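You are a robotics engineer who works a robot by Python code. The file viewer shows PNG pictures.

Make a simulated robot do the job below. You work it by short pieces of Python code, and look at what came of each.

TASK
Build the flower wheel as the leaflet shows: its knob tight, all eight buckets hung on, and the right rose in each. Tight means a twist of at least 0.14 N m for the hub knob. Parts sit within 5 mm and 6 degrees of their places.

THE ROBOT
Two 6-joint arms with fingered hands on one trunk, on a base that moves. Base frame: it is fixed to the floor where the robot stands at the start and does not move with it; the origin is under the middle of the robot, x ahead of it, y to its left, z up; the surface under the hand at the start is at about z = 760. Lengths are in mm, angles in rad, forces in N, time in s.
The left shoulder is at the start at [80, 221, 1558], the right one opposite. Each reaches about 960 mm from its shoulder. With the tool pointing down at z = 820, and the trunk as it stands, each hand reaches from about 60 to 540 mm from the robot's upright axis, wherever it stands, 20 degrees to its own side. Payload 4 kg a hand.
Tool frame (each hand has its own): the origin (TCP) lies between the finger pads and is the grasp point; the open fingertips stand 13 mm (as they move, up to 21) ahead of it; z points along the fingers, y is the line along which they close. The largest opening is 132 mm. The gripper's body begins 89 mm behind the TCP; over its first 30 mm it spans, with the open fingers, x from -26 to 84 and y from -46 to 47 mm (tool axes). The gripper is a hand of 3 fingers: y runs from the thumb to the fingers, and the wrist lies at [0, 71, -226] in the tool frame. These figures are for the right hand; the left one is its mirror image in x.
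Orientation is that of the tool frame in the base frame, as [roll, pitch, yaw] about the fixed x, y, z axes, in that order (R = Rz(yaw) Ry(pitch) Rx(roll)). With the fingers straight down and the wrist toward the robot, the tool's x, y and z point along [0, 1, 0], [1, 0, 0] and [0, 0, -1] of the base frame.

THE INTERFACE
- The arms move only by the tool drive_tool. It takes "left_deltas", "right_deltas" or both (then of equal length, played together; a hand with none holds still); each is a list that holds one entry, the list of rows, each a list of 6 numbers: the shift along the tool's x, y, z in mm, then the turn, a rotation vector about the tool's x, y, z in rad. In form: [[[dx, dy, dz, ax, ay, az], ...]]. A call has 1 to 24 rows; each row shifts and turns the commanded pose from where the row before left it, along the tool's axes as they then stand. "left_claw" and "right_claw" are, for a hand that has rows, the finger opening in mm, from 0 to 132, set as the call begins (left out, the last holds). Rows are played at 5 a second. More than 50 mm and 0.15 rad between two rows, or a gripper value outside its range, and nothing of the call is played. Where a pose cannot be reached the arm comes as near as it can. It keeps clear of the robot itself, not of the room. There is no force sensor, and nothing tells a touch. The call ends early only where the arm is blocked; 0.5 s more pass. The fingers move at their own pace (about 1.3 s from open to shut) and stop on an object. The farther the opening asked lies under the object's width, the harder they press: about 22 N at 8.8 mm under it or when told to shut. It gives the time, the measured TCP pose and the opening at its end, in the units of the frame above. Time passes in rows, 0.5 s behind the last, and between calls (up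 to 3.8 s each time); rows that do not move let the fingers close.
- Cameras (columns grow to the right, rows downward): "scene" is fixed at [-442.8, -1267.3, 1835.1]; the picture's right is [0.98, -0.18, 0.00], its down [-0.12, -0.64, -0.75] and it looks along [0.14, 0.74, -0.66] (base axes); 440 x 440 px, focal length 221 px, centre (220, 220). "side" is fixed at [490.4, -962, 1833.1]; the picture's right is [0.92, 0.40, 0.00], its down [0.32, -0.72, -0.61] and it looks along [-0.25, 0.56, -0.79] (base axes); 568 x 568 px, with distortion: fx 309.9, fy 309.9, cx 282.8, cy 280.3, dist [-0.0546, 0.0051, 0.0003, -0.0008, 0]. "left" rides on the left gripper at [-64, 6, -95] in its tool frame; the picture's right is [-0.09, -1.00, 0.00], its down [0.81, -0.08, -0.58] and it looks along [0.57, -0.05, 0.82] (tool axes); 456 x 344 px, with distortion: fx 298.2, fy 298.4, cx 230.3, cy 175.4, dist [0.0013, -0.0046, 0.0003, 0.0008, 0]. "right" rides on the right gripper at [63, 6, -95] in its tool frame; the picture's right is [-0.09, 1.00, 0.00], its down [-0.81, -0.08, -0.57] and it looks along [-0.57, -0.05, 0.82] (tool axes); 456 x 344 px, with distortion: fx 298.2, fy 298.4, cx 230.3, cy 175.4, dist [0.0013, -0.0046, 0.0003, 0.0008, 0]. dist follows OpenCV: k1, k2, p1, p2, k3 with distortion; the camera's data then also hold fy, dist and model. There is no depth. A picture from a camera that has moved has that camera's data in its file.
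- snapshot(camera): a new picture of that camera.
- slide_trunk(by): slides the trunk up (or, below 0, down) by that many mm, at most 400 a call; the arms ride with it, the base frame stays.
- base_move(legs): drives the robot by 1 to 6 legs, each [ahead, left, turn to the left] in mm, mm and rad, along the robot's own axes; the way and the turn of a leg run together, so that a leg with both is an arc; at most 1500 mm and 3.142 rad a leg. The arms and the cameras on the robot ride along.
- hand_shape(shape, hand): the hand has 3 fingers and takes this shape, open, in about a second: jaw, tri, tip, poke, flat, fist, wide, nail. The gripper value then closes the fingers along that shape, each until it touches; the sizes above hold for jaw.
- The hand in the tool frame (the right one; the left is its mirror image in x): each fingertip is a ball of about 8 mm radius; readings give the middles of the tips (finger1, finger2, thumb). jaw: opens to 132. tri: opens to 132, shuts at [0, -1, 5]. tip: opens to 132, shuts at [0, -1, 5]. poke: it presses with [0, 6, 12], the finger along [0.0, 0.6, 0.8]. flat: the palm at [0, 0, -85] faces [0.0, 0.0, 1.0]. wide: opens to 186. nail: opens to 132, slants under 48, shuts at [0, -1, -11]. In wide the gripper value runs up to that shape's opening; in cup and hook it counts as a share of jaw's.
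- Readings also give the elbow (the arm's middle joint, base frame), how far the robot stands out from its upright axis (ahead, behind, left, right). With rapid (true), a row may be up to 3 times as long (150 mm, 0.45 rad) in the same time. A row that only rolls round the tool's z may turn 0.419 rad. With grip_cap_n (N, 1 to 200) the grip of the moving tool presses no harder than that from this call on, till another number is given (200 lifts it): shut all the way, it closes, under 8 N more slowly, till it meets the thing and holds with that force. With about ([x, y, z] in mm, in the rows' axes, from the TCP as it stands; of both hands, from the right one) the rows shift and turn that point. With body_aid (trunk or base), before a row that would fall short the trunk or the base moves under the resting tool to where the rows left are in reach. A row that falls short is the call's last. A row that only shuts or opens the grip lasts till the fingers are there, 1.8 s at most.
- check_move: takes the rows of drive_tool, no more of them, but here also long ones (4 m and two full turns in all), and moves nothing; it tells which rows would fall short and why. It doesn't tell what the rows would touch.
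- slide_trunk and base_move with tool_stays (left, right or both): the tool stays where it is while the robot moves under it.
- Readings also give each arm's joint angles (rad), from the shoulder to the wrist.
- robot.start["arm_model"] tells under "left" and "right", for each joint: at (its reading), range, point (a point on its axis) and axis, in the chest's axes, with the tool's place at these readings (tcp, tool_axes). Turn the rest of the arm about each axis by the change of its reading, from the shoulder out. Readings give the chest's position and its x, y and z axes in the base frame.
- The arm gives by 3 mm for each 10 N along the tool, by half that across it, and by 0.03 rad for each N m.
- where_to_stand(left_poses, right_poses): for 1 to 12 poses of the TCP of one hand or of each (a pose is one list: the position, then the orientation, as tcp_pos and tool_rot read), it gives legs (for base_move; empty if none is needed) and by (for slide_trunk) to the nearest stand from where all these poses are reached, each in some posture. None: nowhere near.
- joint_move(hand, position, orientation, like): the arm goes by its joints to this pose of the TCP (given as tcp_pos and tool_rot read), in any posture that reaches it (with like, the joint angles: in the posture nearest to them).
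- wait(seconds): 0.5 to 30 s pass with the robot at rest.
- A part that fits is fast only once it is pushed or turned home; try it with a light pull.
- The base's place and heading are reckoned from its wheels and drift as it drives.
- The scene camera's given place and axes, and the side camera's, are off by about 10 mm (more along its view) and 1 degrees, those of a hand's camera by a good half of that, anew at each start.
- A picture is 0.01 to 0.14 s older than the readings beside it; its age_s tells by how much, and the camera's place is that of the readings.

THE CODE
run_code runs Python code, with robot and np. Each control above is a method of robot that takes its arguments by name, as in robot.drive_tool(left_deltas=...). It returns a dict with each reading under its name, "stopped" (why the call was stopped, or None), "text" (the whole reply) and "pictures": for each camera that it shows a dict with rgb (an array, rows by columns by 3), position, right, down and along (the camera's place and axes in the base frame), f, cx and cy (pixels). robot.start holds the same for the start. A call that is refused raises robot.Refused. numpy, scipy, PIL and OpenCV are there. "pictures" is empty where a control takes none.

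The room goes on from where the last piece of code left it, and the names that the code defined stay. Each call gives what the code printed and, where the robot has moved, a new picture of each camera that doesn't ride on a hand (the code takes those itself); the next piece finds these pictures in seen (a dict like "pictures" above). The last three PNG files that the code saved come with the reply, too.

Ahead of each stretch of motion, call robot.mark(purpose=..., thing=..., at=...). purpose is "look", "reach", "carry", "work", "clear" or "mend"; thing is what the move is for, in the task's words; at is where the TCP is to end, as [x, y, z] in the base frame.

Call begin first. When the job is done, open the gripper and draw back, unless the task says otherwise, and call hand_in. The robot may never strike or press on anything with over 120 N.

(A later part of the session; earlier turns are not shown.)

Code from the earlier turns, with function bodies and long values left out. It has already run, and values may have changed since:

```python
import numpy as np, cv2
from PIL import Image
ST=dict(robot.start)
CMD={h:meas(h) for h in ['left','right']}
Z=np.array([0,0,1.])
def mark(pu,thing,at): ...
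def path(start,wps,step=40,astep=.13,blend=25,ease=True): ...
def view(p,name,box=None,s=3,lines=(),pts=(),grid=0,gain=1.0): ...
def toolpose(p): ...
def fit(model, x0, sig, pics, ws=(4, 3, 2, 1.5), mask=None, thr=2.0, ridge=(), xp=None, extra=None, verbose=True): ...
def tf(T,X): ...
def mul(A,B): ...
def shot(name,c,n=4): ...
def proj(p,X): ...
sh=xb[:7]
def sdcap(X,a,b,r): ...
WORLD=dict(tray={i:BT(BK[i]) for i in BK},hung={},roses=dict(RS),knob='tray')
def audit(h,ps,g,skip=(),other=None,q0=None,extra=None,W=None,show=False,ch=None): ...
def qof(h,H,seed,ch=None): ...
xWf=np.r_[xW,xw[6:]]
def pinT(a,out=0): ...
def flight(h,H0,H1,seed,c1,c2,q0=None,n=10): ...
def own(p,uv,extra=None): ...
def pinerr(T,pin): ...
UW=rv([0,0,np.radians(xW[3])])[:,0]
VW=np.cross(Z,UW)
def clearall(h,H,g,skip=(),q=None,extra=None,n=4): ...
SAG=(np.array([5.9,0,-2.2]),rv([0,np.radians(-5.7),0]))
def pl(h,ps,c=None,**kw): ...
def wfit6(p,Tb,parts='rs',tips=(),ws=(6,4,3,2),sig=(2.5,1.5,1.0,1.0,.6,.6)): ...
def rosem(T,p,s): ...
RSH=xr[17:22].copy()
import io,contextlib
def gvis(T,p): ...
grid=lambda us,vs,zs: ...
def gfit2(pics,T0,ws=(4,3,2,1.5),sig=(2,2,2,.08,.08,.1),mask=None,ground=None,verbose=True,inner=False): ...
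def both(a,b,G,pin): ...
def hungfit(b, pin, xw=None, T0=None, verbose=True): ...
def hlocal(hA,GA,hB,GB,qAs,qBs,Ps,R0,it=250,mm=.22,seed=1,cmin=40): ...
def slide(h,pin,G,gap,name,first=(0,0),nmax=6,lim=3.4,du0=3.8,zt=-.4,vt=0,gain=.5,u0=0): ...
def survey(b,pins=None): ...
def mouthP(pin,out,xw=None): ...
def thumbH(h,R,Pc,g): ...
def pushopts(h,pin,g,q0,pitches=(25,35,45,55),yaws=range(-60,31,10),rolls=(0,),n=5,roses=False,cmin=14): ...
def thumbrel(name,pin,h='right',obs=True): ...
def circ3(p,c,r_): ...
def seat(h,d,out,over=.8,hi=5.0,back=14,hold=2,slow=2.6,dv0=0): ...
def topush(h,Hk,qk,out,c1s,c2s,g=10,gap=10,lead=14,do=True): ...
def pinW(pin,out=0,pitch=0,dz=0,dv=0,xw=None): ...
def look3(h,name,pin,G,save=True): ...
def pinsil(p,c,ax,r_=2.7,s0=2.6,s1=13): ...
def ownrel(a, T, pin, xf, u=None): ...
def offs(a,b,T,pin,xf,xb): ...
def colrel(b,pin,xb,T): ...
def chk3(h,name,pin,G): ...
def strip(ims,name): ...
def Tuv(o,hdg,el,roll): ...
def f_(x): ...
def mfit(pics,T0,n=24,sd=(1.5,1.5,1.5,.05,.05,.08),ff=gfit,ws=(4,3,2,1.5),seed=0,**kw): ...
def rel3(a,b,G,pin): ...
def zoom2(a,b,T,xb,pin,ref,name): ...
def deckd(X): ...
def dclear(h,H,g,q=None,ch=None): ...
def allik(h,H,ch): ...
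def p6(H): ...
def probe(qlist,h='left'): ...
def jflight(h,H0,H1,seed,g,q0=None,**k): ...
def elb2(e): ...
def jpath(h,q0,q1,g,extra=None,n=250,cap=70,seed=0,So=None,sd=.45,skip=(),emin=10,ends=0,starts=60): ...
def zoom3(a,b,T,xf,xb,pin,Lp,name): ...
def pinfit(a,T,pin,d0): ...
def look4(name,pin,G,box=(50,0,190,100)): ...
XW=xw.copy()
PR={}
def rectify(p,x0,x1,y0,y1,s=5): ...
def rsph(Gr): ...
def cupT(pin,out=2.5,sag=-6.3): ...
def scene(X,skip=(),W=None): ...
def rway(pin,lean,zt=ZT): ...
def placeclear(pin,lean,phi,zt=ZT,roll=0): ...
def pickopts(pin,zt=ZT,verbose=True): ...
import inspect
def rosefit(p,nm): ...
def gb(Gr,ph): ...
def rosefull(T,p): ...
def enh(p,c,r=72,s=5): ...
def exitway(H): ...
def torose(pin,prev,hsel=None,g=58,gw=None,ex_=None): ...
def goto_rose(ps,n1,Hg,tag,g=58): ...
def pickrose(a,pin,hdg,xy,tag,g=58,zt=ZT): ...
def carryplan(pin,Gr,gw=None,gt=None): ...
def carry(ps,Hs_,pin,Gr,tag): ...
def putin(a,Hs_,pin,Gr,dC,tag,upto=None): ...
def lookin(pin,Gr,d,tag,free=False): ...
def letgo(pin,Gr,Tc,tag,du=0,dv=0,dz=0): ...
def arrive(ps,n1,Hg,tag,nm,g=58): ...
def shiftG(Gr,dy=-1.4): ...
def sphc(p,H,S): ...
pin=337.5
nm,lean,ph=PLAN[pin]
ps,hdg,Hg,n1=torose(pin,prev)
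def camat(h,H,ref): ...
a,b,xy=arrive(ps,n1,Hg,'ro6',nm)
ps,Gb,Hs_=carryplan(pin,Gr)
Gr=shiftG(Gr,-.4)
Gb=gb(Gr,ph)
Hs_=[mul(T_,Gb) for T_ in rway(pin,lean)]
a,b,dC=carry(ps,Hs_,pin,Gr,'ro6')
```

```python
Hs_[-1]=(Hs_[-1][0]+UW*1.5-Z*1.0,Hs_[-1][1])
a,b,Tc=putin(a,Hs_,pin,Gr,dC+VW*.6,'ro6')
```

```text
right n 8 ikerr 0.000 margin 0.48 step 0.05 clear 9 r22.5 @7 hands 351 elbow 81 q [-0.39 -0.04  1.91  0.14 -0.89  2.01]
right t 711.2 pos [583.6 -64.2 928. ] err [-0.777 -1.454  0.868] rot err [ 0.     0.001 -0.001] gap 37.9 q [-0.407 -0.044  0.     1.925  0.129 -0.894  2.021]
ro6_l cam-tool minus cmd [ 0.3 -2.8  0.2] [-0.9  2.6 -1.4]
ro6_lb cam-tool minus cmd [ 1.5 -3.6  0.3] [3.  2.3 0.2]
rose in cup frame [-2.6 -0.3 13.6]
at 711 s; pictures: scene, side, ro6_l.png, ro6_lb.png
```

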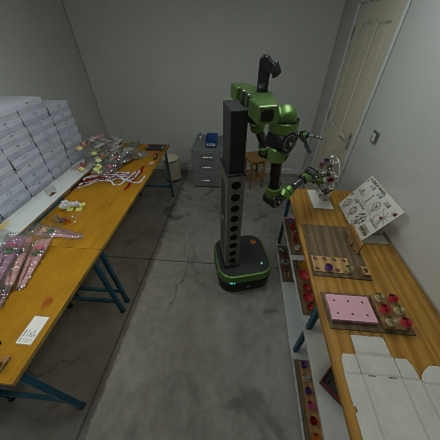

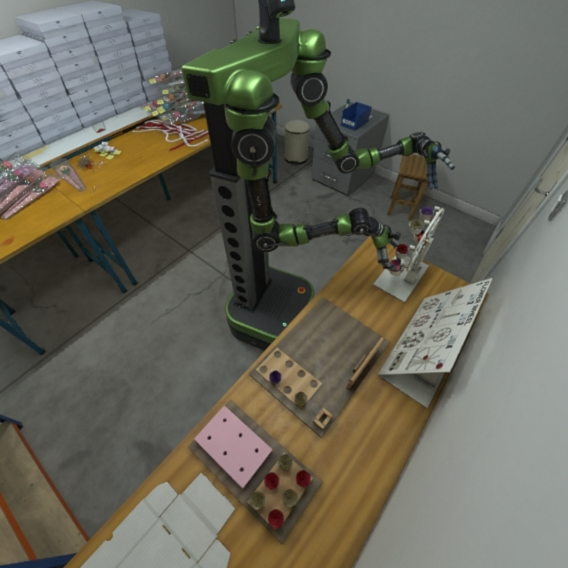

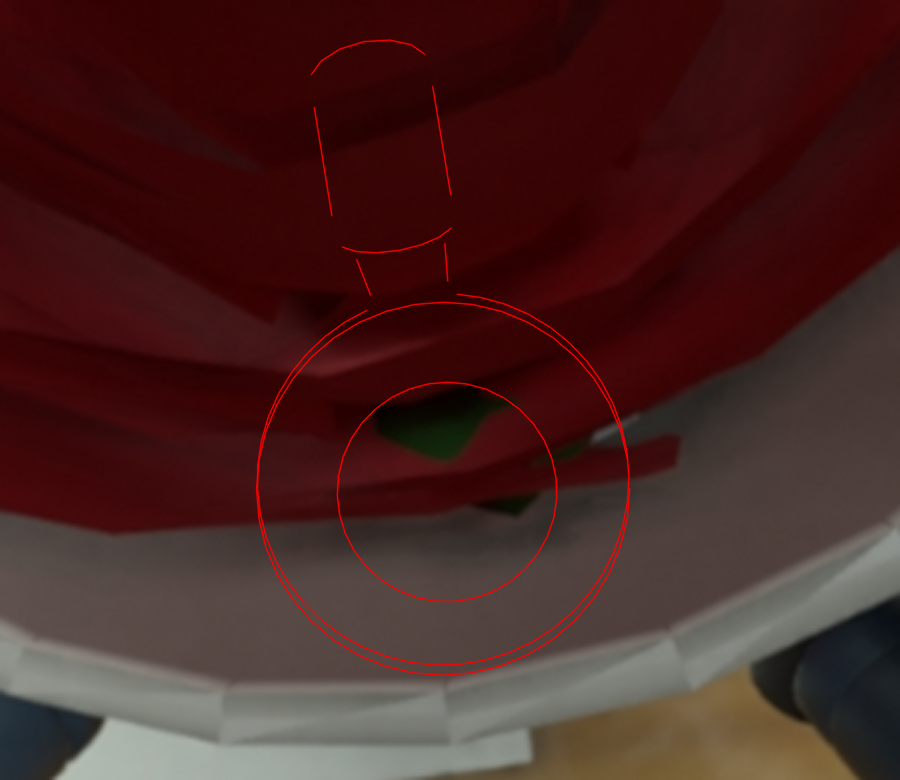

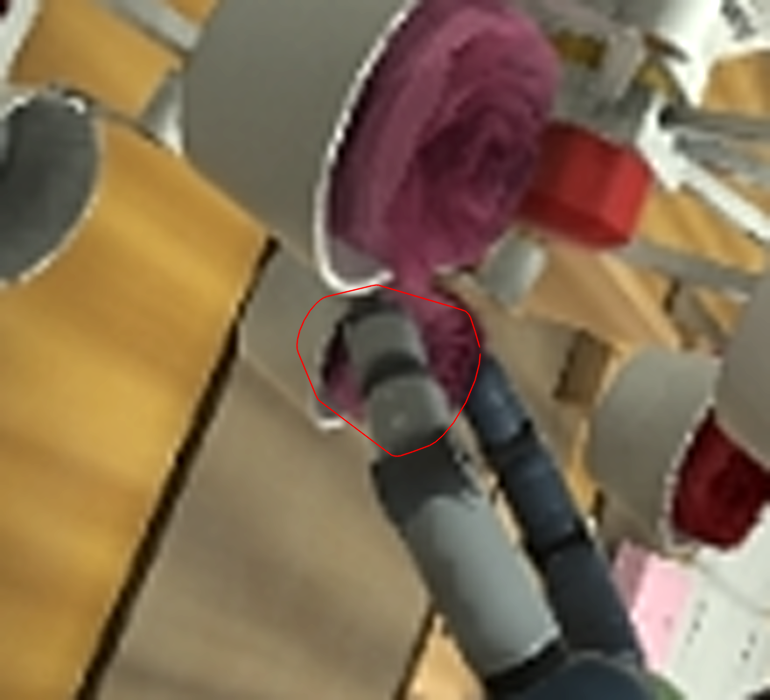

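```python
a,b,Tc=letgo(pin,Gr,Tc,'ro6',2.3,.3,0)
print([ (e[1:6]) for e in PR[337.5,'right'][:5]])
```

```text
right t 713.1 pos [586.4 -65.3 928. ] err [-0.273 -2.225  0.868] rot err [ 0.     0.001 -0.001] gap 51.0 q [-0.403 -0.037  0.     1.92   0.133 -0.895  2.016]
ro6_n cam-tool minus cmd [-0.9 -2.1  1.6] [ 0.9  2.  -0.2]
ro6_nb cam-tool minus cmd [ 1.5 -3.6  0.4] [3.1 2.2 0.1]
[(25, -30, 0, 11, 'r337.5'), (15, -30, 0, 11, 'r337.5'), (25, -10, 0, 11, 'h22.5')]
at 713 s; pictures: scene, side, ro6_n.png, ro6_nb.png
```

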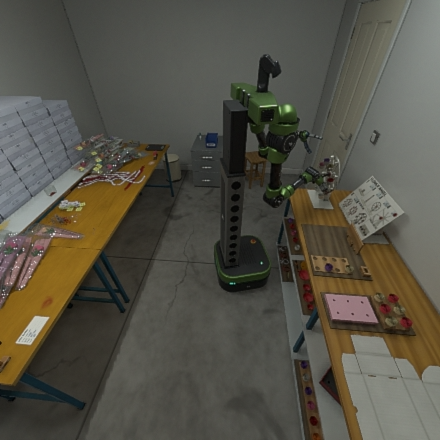

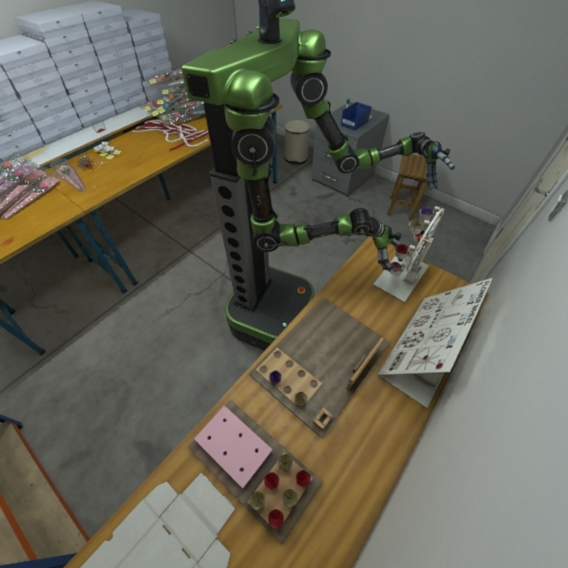

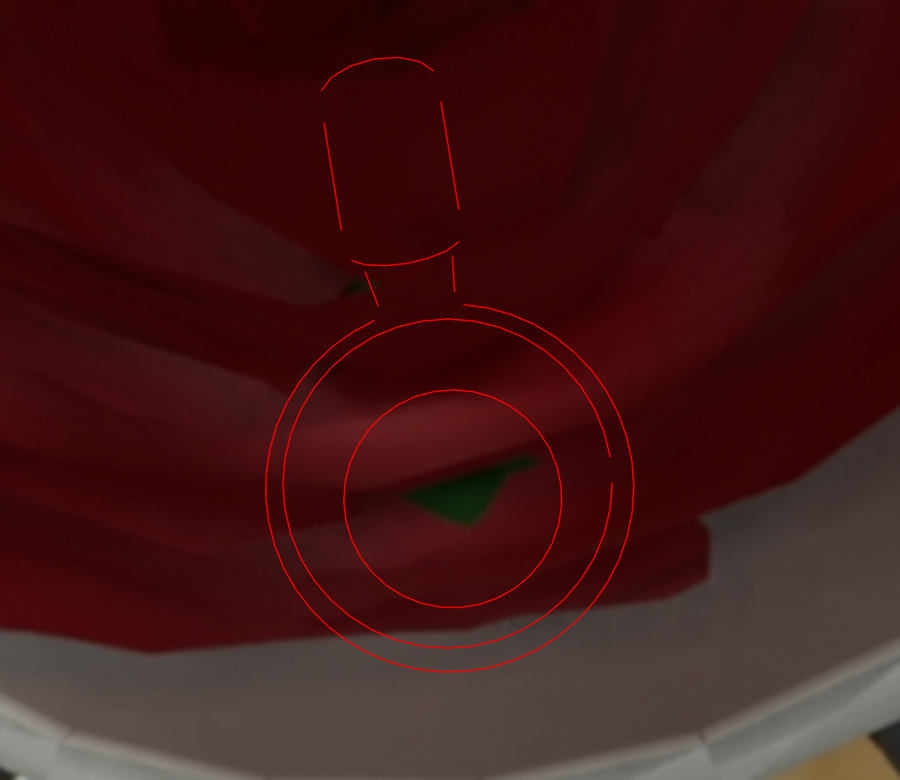

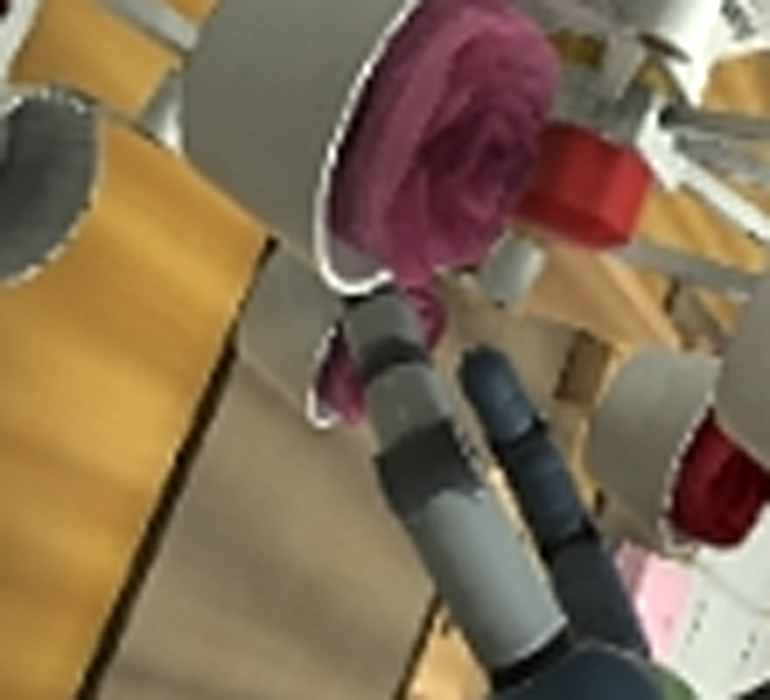

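```python
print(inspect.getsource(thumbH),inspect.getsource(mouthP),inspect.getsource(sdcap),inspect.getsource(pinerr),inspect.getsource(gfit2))
q0=np.array(ST['right_joint angles']); OP={}
for p_ in (337.5,22.5,67.5,112.5):
    OP[p_]=pushopts('right',p_,10,q0,pitches=(15,20,25,30,35,45),yaws=range(-60,21,10),rolls=(-45,-30,-15,0,15),n=4,cmin=6)
    if OP[p_]: q0=OP[p_][0][7]
```

```text
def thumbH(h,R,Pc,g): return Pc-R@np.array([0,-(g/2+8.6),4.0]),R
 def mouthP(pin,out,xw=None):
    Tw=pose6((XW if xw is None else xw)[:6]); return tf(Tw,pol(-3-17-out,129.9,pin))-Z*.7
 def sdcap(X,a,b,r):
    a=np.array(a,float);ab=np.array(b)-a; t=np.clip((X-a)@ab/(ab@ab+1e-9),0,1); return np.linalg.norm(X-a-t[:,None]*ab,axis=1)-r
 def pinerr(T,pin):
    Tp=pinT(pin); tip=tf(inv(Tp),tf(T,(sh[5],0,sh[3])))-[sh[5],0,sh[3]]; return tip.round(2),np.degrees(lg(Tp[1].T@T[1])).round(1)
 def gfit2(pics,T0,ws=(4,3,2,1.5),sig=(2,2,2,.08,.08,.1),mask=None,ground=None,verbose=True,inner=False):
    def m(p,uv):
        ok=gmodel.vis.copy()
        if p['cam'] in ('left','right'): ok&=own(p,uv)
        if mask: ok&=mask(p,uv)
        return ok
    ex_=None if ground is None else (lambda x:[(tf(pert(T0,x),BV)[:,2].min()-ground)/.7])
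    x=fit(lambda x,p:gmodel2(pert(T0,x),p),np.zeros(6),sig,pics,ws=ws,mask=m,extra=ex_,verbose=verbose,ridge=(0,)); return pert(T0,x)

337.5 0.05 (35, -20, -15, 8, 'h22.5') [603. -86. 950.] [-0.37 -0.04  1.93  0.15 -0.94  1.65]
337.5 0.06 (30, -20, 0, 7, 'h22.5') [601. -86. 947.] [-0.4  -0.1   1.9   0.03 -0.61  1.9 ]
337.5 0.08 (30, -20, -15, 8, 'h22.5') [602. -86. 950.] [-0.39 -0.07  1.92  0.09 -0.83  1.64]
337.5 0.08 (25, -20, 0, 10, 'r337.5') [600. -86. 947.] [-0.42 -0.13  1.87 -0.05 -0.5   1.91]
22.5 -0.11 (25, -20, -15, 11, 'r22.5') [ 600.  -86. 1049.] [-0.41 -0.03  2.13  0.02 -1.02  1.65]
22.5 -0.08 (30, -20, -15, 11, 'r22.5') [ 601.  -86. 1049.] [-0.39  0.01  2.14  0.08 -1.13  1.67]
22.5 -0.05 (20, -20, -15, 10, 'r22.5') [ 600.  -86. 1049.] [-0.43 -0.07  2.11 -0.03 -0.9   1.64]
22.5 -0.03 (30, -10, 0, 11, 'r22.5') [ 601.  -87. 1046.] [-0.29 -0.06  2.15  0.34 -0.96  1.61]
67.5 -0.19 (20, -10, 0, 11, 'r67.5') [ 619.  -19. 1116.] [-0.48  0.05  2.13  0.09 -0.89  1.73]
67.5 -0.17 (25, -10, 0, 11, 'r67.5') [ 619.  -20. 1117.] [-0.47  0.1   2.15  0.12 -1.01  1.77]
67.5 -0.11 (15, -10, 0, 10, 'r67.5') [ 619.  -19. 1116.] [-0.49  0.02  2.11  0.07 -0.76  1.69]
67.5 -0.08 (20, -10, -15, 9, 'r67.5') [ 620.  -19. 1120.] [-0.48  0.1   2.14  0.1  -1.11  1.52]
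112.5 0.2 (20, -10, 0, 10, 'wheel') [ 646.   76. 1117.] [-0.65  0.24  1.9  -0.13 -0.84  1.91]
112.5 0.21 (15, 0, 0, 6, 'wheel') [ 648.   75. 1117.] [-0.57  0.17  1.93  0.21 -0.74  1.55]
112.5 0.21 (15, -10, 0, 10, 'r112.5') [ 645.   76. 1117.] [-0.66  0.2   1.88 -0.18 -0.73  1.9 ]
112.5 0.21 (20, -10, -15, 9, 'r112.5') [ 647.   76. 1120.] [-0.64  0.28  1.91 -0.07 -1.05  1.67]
at 713 s; pictures: none, as the robot has not moved
```

```python
def pick(p_,pt,y,rl): return [o for o in OP[p_] if o[1:4]==(pt,y,rl)][0]
o_=pick(337.5,25,-20,0); Hk,qk=o_[6],o_[7]
ex_=exitway(CMD['right']); p1=path(CMD['right'],ex_,step=18,blend=8,ease=False)
out=5.5; Hp=(Hk[0]-UW*(2+out+10),Hk[1]); Hp2=(Hp[0]-UW*22+Z*3,Hp[1])
p2=path(ex_[-1],[Hp2],step=14,astep=.09,ease=False)+path(Hp2,[Hp],step=10,ease=False)
audit('right',p1,52); q1=qof('right',ex_[-1],ST['right_joint angles'])
audit('right',p2[:3],45,q0=q1,show=True); audit('right',p2,10,q0=q1,show=True)
```

```text
right n 4 ikerr 0.000 margin 0.52 step 0.04 clear 11 h337.5 @0 hands 344 elbow 82 q [-0.52 -0.14  2.05  0.01 -0.92  2.16]
0 [535. -52. 940.] [-0.52 -0.16  2.04 -0.03 -0.84  2.14] 38 r337.5 350 81
1 [542. -58. 943.] [-0.52 -0.17  2.02 -0.08 -0.76  2.12] 31 r337.5 353 81
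2 [549. -64. 945.] [-0.52 -0.19  2.   -0.12 -0.68  2.1 ] 26 r337.5 356 80
right n 3 ikerr 0.000 margin 0.53 step 0.08 clear 26 r337.5 @2 hands 350 elbow 80 q [-0.52 -0.19  2.   -0.12 -0.68  2.1 ]
0 [535. -52. 940.] [-0.52 -0.16  2.04 -0.03 -0.84  2.14] 32 r337.5 358 81
1 [542. -58. 943.] [-0.52 -0.17  2.02 -0.08 -0.76  2.12] 26 r337.5 362 81
2 [549. -64. 945.] [-0.52 -0.19  2.   -0.12 -0.68  2.1 ] 21 r337.5 365 80
3 [556. -69. 947.] [-0.51 -0.2   1.98 -0.16 -0.6   2.09] 18 r337.5 369 80
4 [562. -75. 950.] [-0.51 -0.2   1.95 -0.21 -0.51  2.08] 16 r337.5 372 79
5 [569. -77. 949.] [-0.49 -0.19  1.93 -0.18 -0.51  2.05] 12 r337.5 372 79
6 [576. -79. 948.] [-0.47 -0.18  1.92 -0.15 -0.5   2.02] 10 r337.5 371 79
7 [584. -81. 947.] [-0.46 -0.16  1.9  -0.12 -0.5   1.99] 7 h337.5 371 79
right n 8 ikerr 0.000 margin 0.53 step 0.09 clear 7 h337.5 @7 hands 358 elbow 79 q [-0.46 -0.16  1.9  -0.12 -0.5   1.99]
at 713 s; pictures: none, as the robot has not moved
```

```python
mark('clear','rose',ex_[-1][0]); pl('right',p1,52,quiet=True)
mark('reach','bucket',Hp[0]); pl('right',p2+[Hp],10,grip_cap_n=7)
a,b,d=thumbrel('s337',337.5)
view(a,'s337a.png',s=2.5,gain=1.2)
```

```text
right t 716.5 pos [583.2 -82.7 946.8] err [-0.354 -1.537  0.125] rot err [ 0.002 -0.001 -0.009] gap 10.0 q [-0.464 -0.168  0.     1.909 -0.148 -0.503  2.018]
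Rs337 cam-tool minus cmd [ 0.8 -2.7  0.1] [ 2.9  0.1 -7.4]
thumb - mouth (own cam) [-16.9  -5.8   3. ] edges 39 sleeve (array([-5.14,  2.44,  5.  ]), array([-5. , -9.6, -2.6])) | thumb - nominal mouth [-21.7  -2.6   6. ]
Ls337 cam-tool minus cmd [ 1.5 -3.7  0.4] [3.2 2.2 0.2]
at 716 s; pictures: scene, side, ts337.png, s337a.png
```

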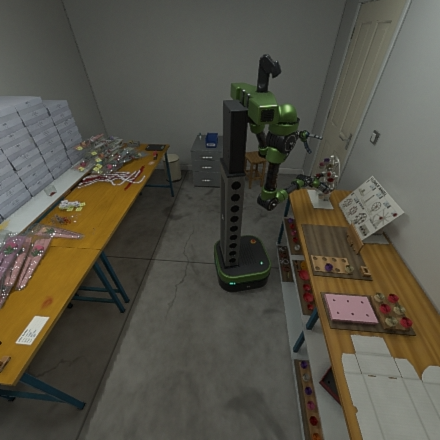

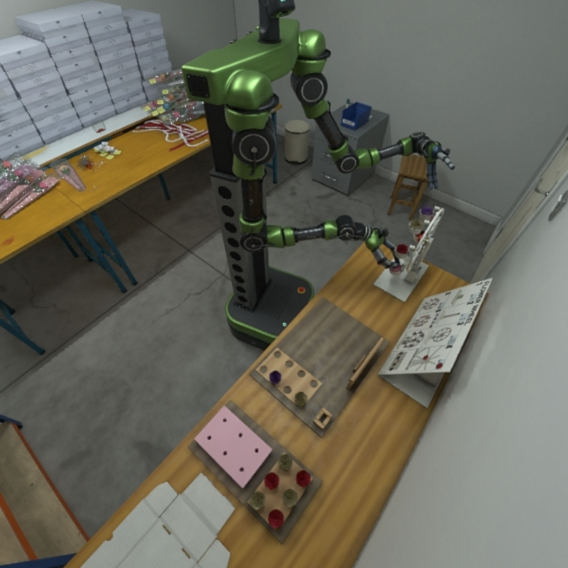

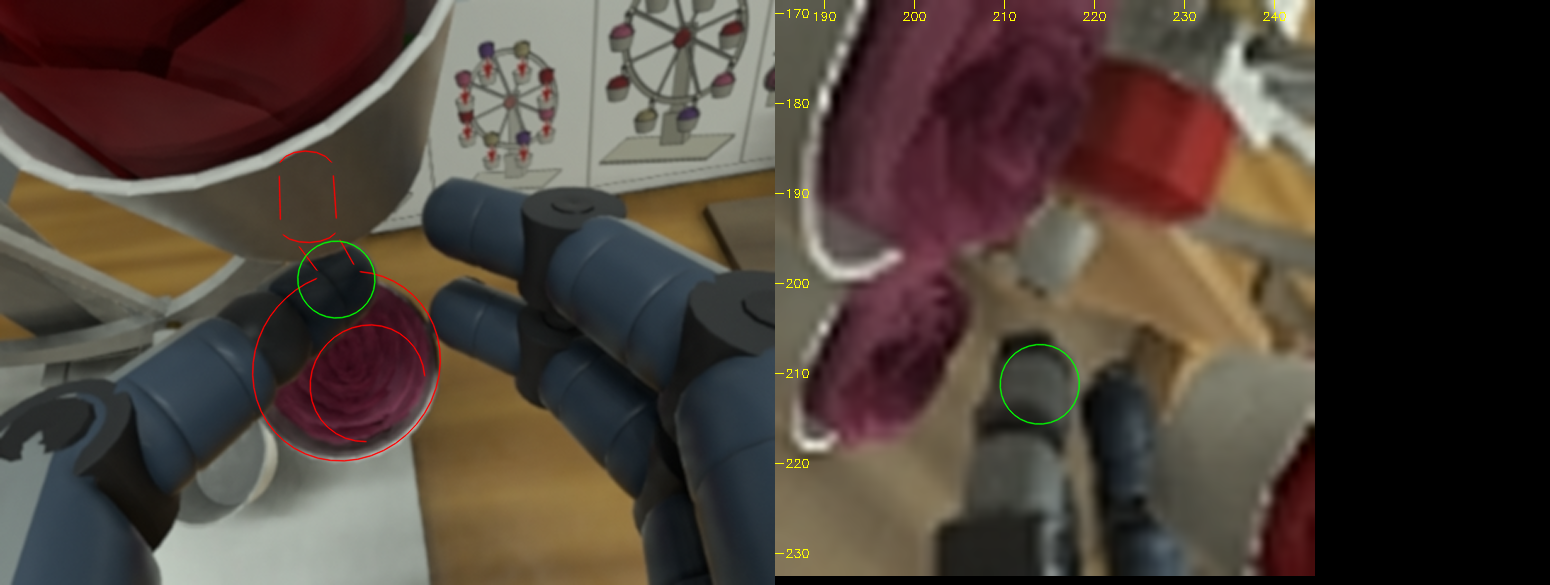

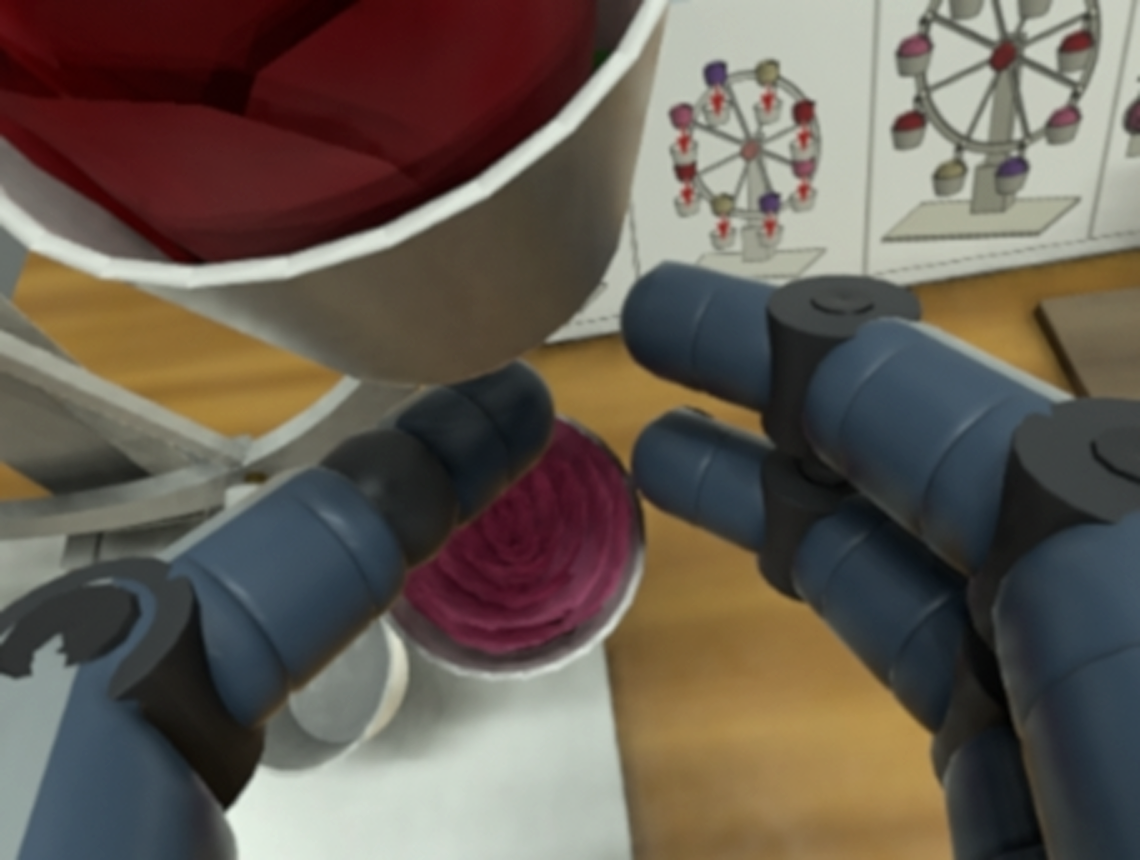

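```python
b=shot('Ls337b','left',n=10)
with contextlib.redirect_stdout(io.StringIO()): xw=wfit6(b,mul(pinT(112.5),SAG),parts='rsp',ws=(5,4,3,2,1.5))
print((xw-xWf)[:6].round(2),(XW-xWf)[:6].round(2))
Th,x=hungfit(b,337.5,xw)
th=tf(toolpose(a),np.array(ST['right_fingertips'][2])); m=tf(Th,(sh[4],0,sh[3])); c=proj(b,m)
print('thumb-mouth',((th-m)@np.c_[UW,VW,Z]).round(1))
view(b,'s337b.png',box=(c[0]-22,c[1]-22,c[0]+22,c[1]+26),s=20,gain=1.3,lines=gvis(Th,b)+[circ3(b,th,8)],pts=[mouthP(337.5,0,xw),mouthP(337.5,-17,xw)],grid=5)
view(b,'s337c.png',box=(c[0]-22,c[1]-22,c[0]+22,c[1]+26),s=20,gain=1.3,grid=5)
```

```text
Ls337b cam-tool minus cmd [ 1.5 -3.7  0.4] [3.2 2.2 0.2]
[ 0.55 -0.92 -0.37 -0.05  0.39 -0.66] [-0.47 -0.18  0.2  -0.09  0.1  -0.65]
337.5 out 3.2 sag -5.2 swing 1.0 yaw -0.9 dz 0.2 sd [0.45 0.69 0.91 1.34 0.43] 83
thumb-mouth [-19.9  -2.7   7.6]
at 716 s; pictures: s337b.png, s337c.png
```

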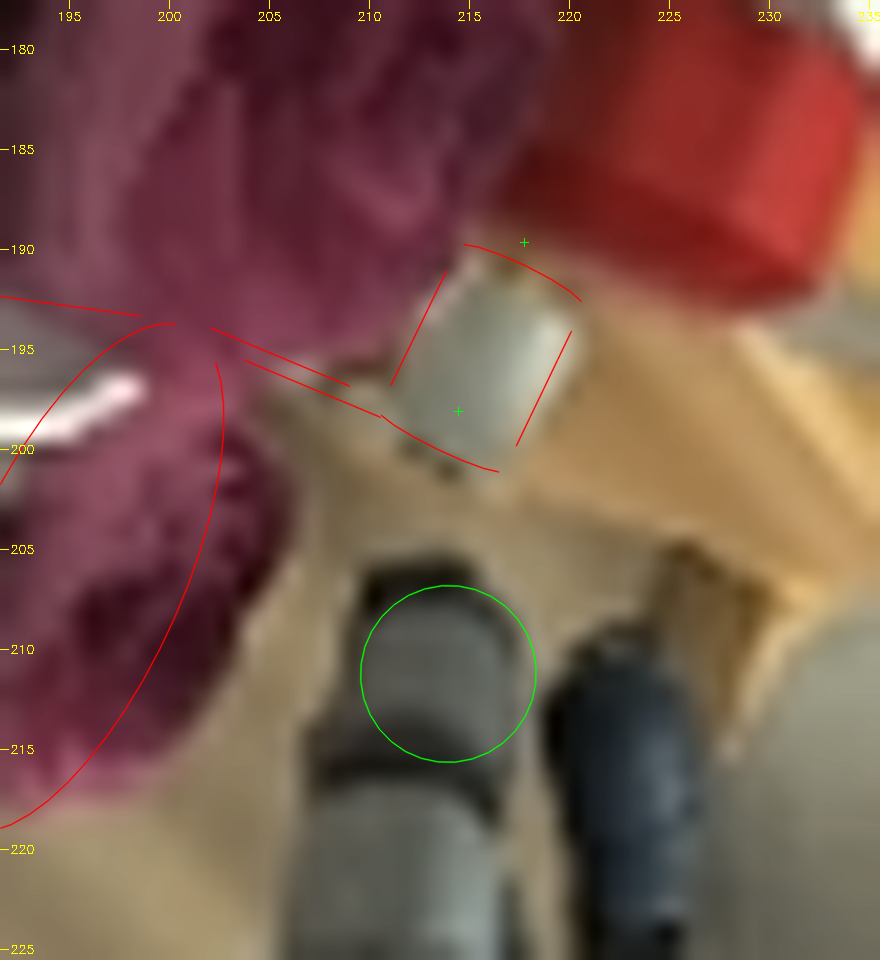

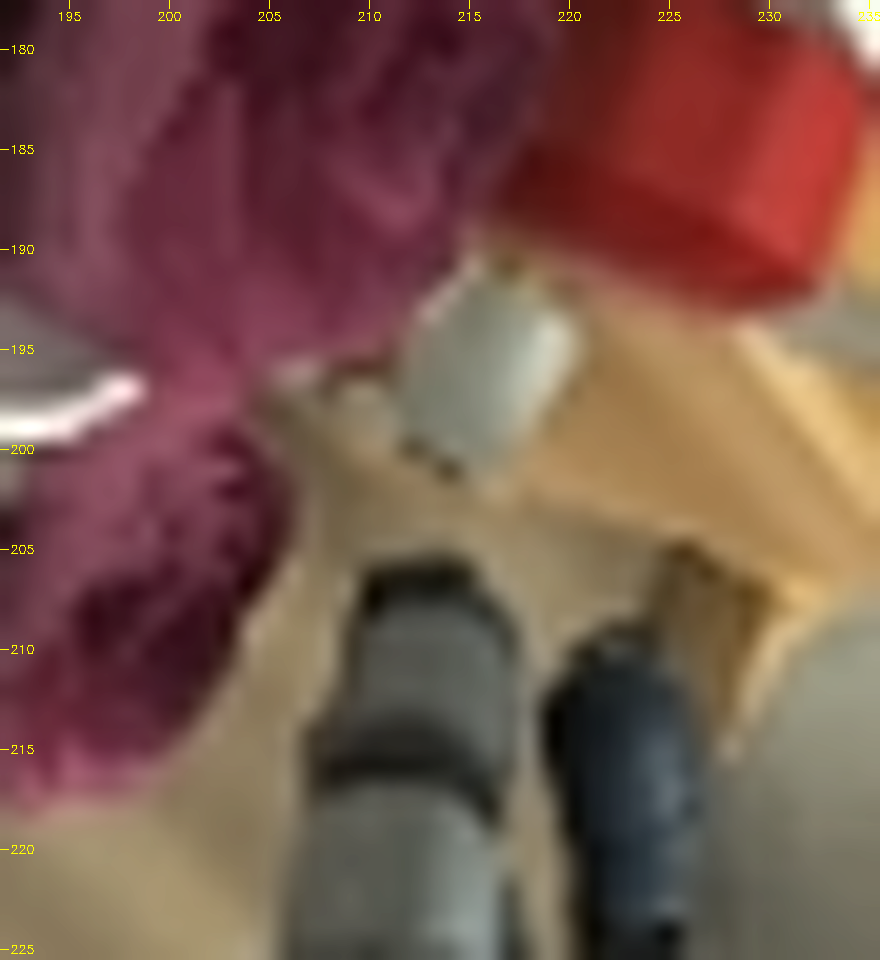

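```python
def push(h,travel,dv=0,dz=0,slow=2.6,fast=0):
    H0=CMD[h]; R=H0[1]; P1=H0[0]+UW*fast+VW*dv+Z*dz; P2=P1+UW*(travel-fast)
    ps=(path(H0,[(P1,R)],step=5.5,ease=False) if fast or dv or dz else [])+path((P1,R),[(P2,R)],step=slow,ease=False)+[(P2,R)]
    mark('work','bucket',P2); pl(h,ps)
def sleeveview(name,pin,oh='left',h='right',s=16,r=22):
    a=shot(name+'a',h); b=shot(name+'b',oh,n=10)
    with contextlib.redirect_stdout(io.StringIO()): xw=wfit6(b,mul(pinT(112.5),SAG),parts='rsp',ws=(5,4,3,2,1.5))
    print('wheel',(xw-xWf)[:6].round(2)); Th,x=hungfit(b,pin,xw)
    th=tf(toolpose(a),np.array(ST[h+'_fingertips'][2])); m=mouthP(pin,0,xw); c=proj(b,m); print('thumb - seated mouth',((th-m)@np.c_[UW,VW,Z]).round(1),'| nominal',((th-mouthP(pin,0))@np.c_[UW,VW,Z]).round(1))
    view(b,name+'b.png',box=(c[0]-r,c[1]-r,c[0]+r,c[1]+r*1.2),s=s,gain=1.3,lines=[circ3(b,th,8)],pts=[m,mouthP(pin,-17,xw)],grid=5)
    return a,b,xw
push('right',14.7,dv=2.0,dz=-1.5,fast=6.5)
a,b,xw=sleeveview('s337d',337.5)
```

```text
right t 718.2 pos [597.1 -85.  945.6] err [-1.152 -1.818  0.425] rot err [ 0.    -0.001 -0.008] gap 9.9 q [-0.436 -0.136  0.     1.874 -0.093 -0.497  1.96 ]
s337da cam-tool minus cmd [-1.5 -2.6 -0.4] [ 1.4  0.4 -8.4]
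s337db cam-tool minus cmd [ 1.2 -3.6  0.5] [3.1 2.  0.2]
wheel [ 1.95 -2.11 -0.14  1.51  0.39 -0.36]
337.5 out 0.2 sag -3.1 swing -0.0 yaw 1.0 dz 1.2 sd [0.46 0.79 0.92 1.37 0.41] 76
thumb - seated mouth [-15.1   0.4   4.8] | nominal [-9.2 -1.1  4. ]
at 718 s; pictures: scene, side, s337db.png
```

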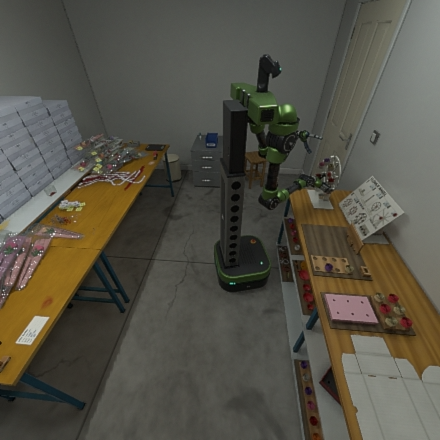

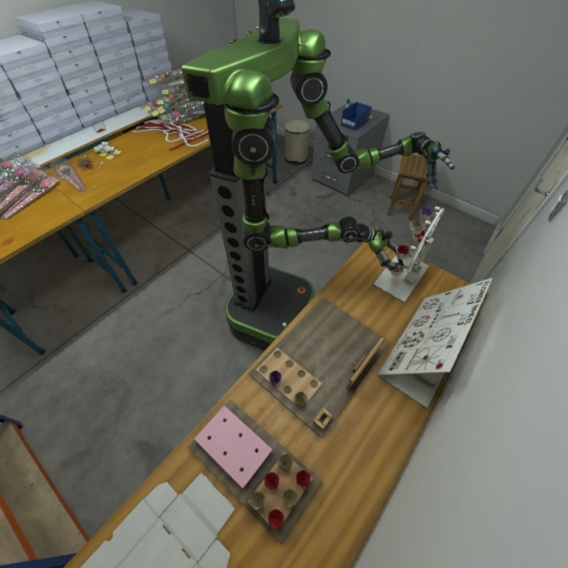

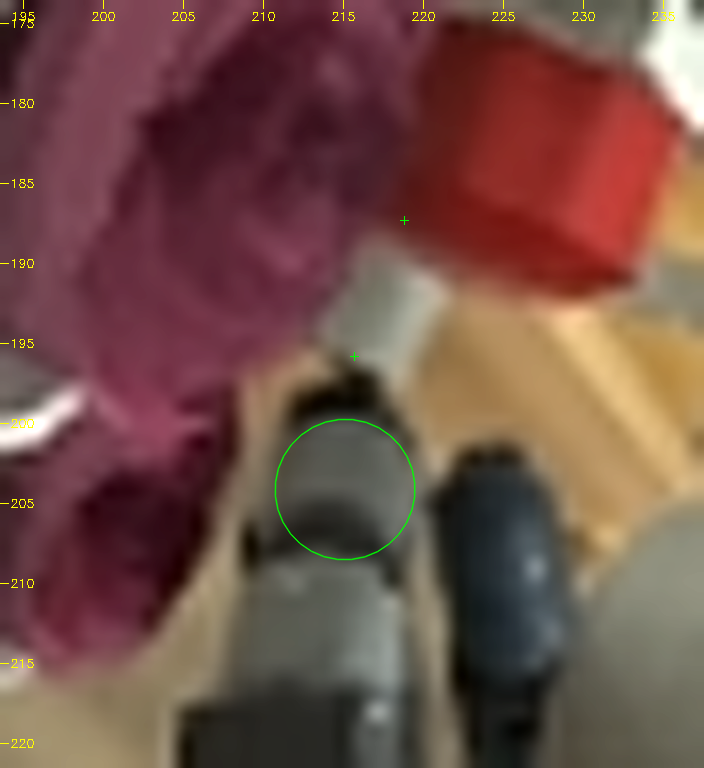

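```python
H0=CMD['right']; ps=[(H0[0]-UW*d_,H0[1]) for d_ in (1.2,2.6,4.2,6,9,15,24,34)]
mark('clear','bucket',ps[-1][0]); pl('right',ps)
b=shot('s337e','left',n=10); xw,L_=survey(b)
view(b,'s337e.png',s=4,box=(30,90,340,290),gain=1.2)
```

```text
right t 720.3 pos [563.7 -76.4 945.6] err [-1.799 -2.344  0.425] rot err [ 0.    -0.001 -0.008] gap 9.9 q [-0.508 -0.206  0.     1.943 -0.232 -0.506  2.107]
s337e cam-tool minus cmd [ 1.2 -3.7  0.6] [3.1 2.1 0.2]
wheel [ 0.58 -1.1  -0.35  0.    0.53 -0.64]
112.5 out 4.7 sag -8.3 swing -2.9 yaw -0.2 dz 0.3 sd [0.22 0.36 0.67 1.15 0.21] 108
67.5 out 2.2 sag -9.5 swing 1.2 yaw 0.4 dz 1.4 sd [0.33 0.54 0.76 1.36 0.27] 80
337.5 out -0.1 sag -3.1 swing -0.3 yaw 0.1 dz 0.5 sd [0.4  0.62 0.91 1.26 0.4 ] 79
292.5 out 3.2 sag -7.3 swing -0.4 yaw 1.3 dz 0.9 sd [0.38 0.61 0.62 1.02 0.43] 101
22.5 out 3.2 sag -7.0 swing -0.4 yaw -0.4 dz 0.1 sd [0.7  0.72 0.76 1.41 0.51] 57
247.5 out 1.5 sag -5.6 swing 0.6 yaw -0.9 dz 0.2 sd [0.42 0.65 0.93 1.11 0.55] 46
202.5 out 2.5 sag -8.0 swing -3.1 yaw 1.1 dz 0.2 sd [0.22 0.39 0.45 0.67 0.36] 107
157.5 out 0.9 sag -5.6 swing 3.5 yaw 0.3 dz -0.3 sd [0.25 0.42 0.54 0.95 0.29] 102
at 720 s; pictures: scene, side, s337e.png
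```

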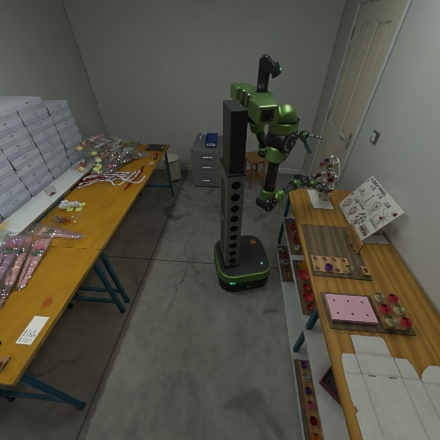

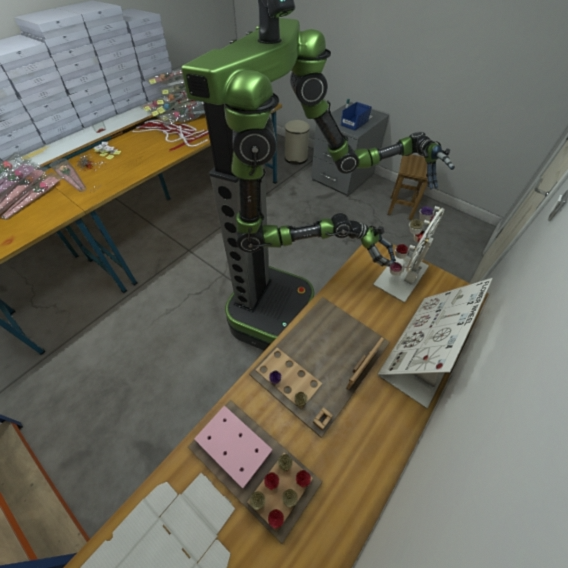

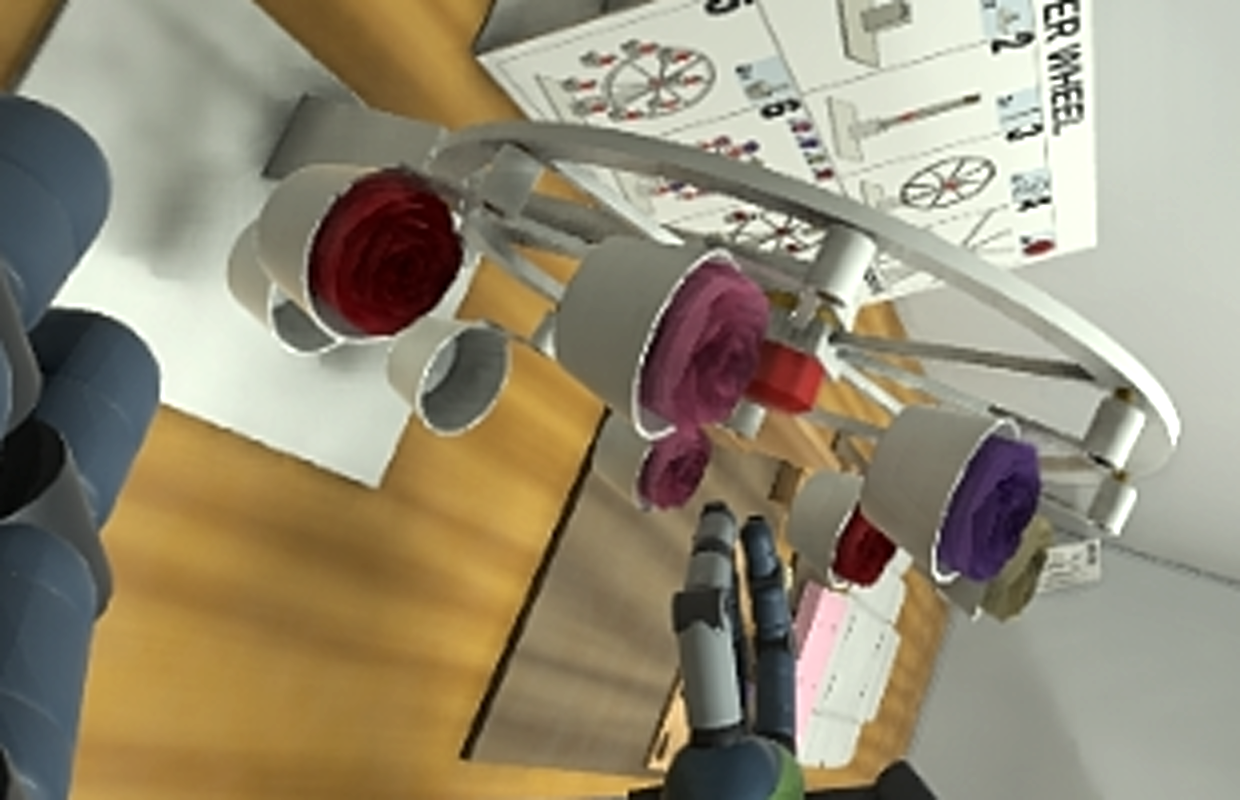

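```python
WORLD['hung'][337.5]=cupT(337.5,0.3,-4.8); WORLD['hung'][112.5]=cupT(112.5,4.5,-8.3); WORLD['hung'][22.5]=cupT(22.5,3.5,-7.2); WORLD['hung'][67.5]=cupT(67.5,3.,-8)
def hop(h,p_,ori,out,gap=9,c1s=None,c2s=None,g=10,lead=25):
    o_=pick(p_,*ori); Hk,qk=o_[6],o_[7]
    Hp=(Hk[0]-UW*(2+out+gap+4),Hk[1]); Hp2=(Hp[0]-UW*lead+Z*4,Hp[1])
    c1,c2=bestflight2(h,CMD[h],Hp2,qk,g,c1s or grid([-30,-60,-90],[0,30],[0,20]),c2s or grid([-10,-40,-70],[0,-30],[0,20]),cap=22,lam=.05)
    ps=path(CMD[h],flight(h,CMD[h],Hp2,qk,c1,c2),step=30,astep=.12,ease=True)[:-1]; ps+=path(ps[-1],[Hp2,Hp],step=13,blend=4,ease=False)+[Hp]
    Q=audit(h,ps,g,show=True); return ps
ps=hop('right',22.5,(25,-20,-15),3.5)
```

```text
[(array([-60.,   0.,  20.]), array([-10., -30.,   0.]), np.float64(22.5), 135, np.float64(0.22), 81), (array([-30.,   0.,   0.]), array([-40., -30.,   0.]), np.float64(22.0), 136, np.float64(0.23), 81)]
0 [552. -71. 953.] [-0.52 -0.22  1.98 -0.19 -0.55  2.05] 18 h22.5 371 80
1 [538. -72. 975.] [-0.54 -0.25  2.08 -0.17 -0.65  1.99] 21 h22.5 374 81
2 [ 534.  -77. 1001.] [-0.53 -0.24  2.15 -0.14 -0.75  1.92] 15 h22.5 378 81
3 [ 540.  -81. 1027.] [-0.52 -0.21  2.21 -0.11 -0.85  1.86] 15 r22.5 371 80
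4 [ 552.  -80. 1049.] [-0.5  -0.15  2.23 -0.08 -0.98  1.78] 19 r22.5 359 81
5 [ 561.  -75. 1053.] [-0.49 -0.11  2.22 -0.06 -1.03  1.74] 17 r22.5 352 83
6 [ 572.  -78. 1051.] [-0.47 -0.09  2.19 -0.04 -1.03  1.71] 11 r22.5 350 85
7 [ 583.  -81. 1049.] [-0.45 -0.07  2.16 -0.01 -1.02  1.69] 8 r22.5 349 87
8 [ 583.  -81. 1049.] [-0.45 -0.07  2.16 -0.01 -1.02  1.69] 8 r22.5 349 87
right n 9 ikerr 0.000 margin 0.34 step 0.13 clear 8 r22.5 @7 hands 349 elbow 80 q [-0.45 -0.07  2.16 -0.01 -1.02  1.69]
at 720 s; pictures: none, as the robot has not moved
```

```python
def ownlook(name,pin,h='right',s=5,obs=True):
    a=shot(name,h,n=8); th=tf(toolpose(a),np.array(ST[h+'_fingertips'][2])); T0=WORLD['hung'][pin]
    rm=np.zeros((344,456),np.uint8); cv2.fillPoly(rm,[np.round(proj(a,rosem((tf(T0,(0,0,15)),T0[1]),a,RSH)[0])).astype(np.int32)],1); rm=cv2.dilate(rm,np.ones((3,3),np.uint8))>0
    Ta_=gfit2([a],T0,ws=(8,6,4,3,2),sig=(2.5,2.5,2.5,.05,.04,.04),verbose=False,mask=lambda p,uv:own(p,uv,rm)); m=tf(Ta_,(sh[4],0,sh[3]))
    print('thumb - mouth (own cam)',((th-m)@np.c_[UW,VW,Z]).round(1),'edges',int((fit.data[0][2]>0).sum()),'sleeve',pinerr(Ta_,pin),'| thumb - nominal seated mouth',((th-mouthP(pin,0))@np.c_[UW,VW,Z]).round(1))
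    c=proj(a,m); im1=view(a,None,box=(c[0]-70,c[1]-70,c[0]+70,c[1]+90),s=s,gain=1.1,lines=gvis(Ta_,a)+[circ3(a,th,8)],grid=10); im2=view(a,None,box=(c[0]-70,c[1]-70,c[0]+70,c[1]+90),s=s,gain=1.1,grid=10)
    Image.fromarray(np.hstack([im1,im2])).save(name+'.png'); return a,Ta_,(th-m)@np.c_[UW,VW,Z]
mark('reach','bucket',ps[-1][0]); pl('right',ps)
a,Ta_,d=ownlook('s22a',22.5)
```

```text
right t 722.4 pos [ 582.5  -82.8 1050.3] err [-0.09  -1.758  1.026] rot err [ 0.007  0.003 -0.008] gap 9.9 q [-0.452 -0.075  0.     2.185 -0.023 -1.031  1.705]
s22a cam-tool minus cmd [-1.8 -1.8  1.9] [ 5.1  4.5 -4.3]
thumb - mouth (own cam) [-19.1  -3.6   6.8] edges 49 sleeve (array([-7.77,  1.24,  3.29]), array([ -2.9, -10.7,   0.3])) | thumb - nominal seated mouth [-25.4  -2.2   7.8]
at 722 s; pictures: scene, side, s22a.png
```

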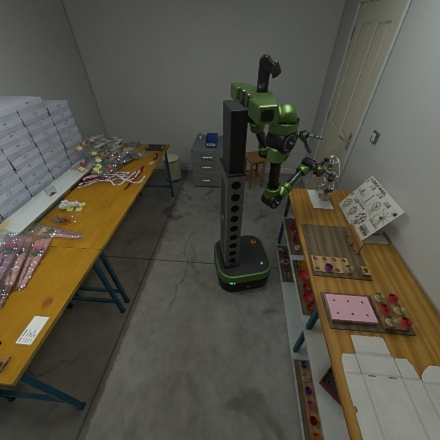

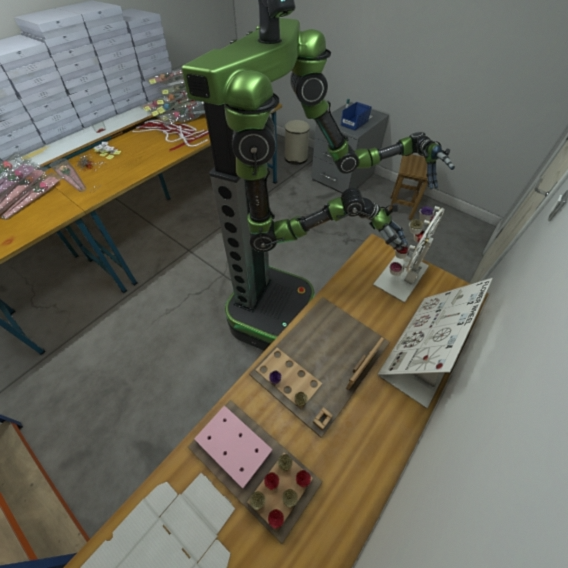

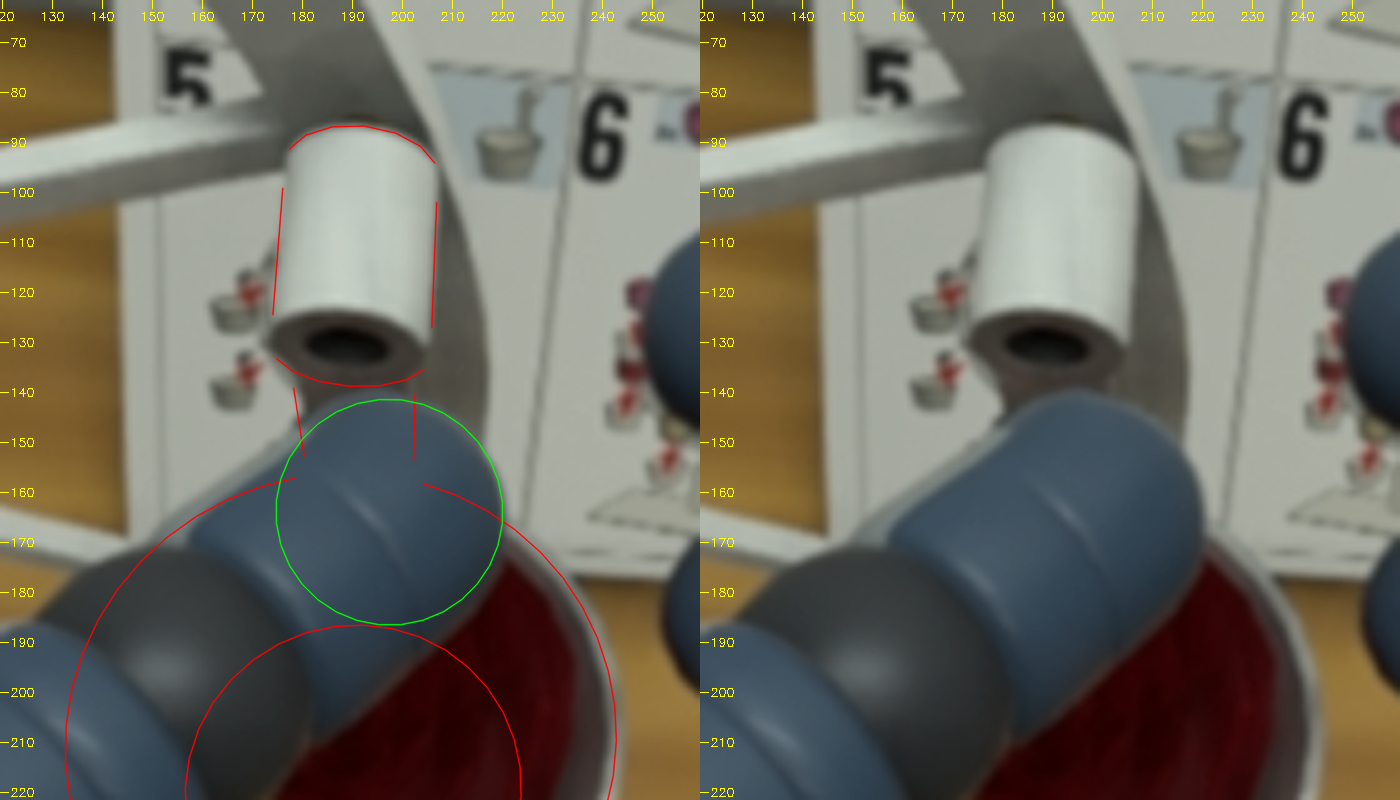

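```python
def wheelnow(name):
    b=shot(name,'left',n=8)
    with contextlib.redirect_stdout(io.StringIO()): xw=wfit6(b,mul(pinT(112.5),SAG),parts='rsp',ws=(5,4,3,2,1.5))
    print('wheel',(xw-xWf)[:6].round(2)); return b,xw
b0,xw0=wheelnow('s22w0')
push('right',11,dv=2.3,dz=-2,fast=5)
a,Ta_,d=ownlook('s22b',22.5); b,xw=wheelnow('s22w1'); print('pin moved',((mouthP(22.5,0,xw)-mouthP(22.5,0,xw0))@np.c_[UW,VW,Z]).round(1))
```

```text
s22w0 cam-tool minus cmd [ 1.6 -3.6  0.3] [3.1 2.4 0.2]
wheel [ 0.39 -0.84 -0.28 -0.08  0.26 -0.68]
right t 723.9 pos [ 594.9  -82.5 1048.3] err [ 1.097 -0.721  1.026] rot err [ 0.007  0.003 -0.008] gap 10.1 q [-0.435 -0.045  0.     2.147 -0.005 -1.021  1.686]
s22b cam-tool minus cmd [ 1.1 -1.   1.3] [ 4.7  2.  -7. ]
thumb - mouth (own cam) [-11.7   0.1   4.1] edges 42 sleeve (array([-1.53,  1.48,  2.46]), array([-3.2, -7.9,  1. ])) | thumb - nominal seated mouth [-11.8   1.6   5.2]
s22w1 cam-tool minus cmd [ 1.5 -3.6  0.4] [3.1 2.3 0.2]
wheel [ 1.63 -0.96 -0.25  1.18  0.29 -0.03]
pin moved [ 4.4 -0.2  0.2]
at 724 s; pictures: scene, side, s22b.png
```

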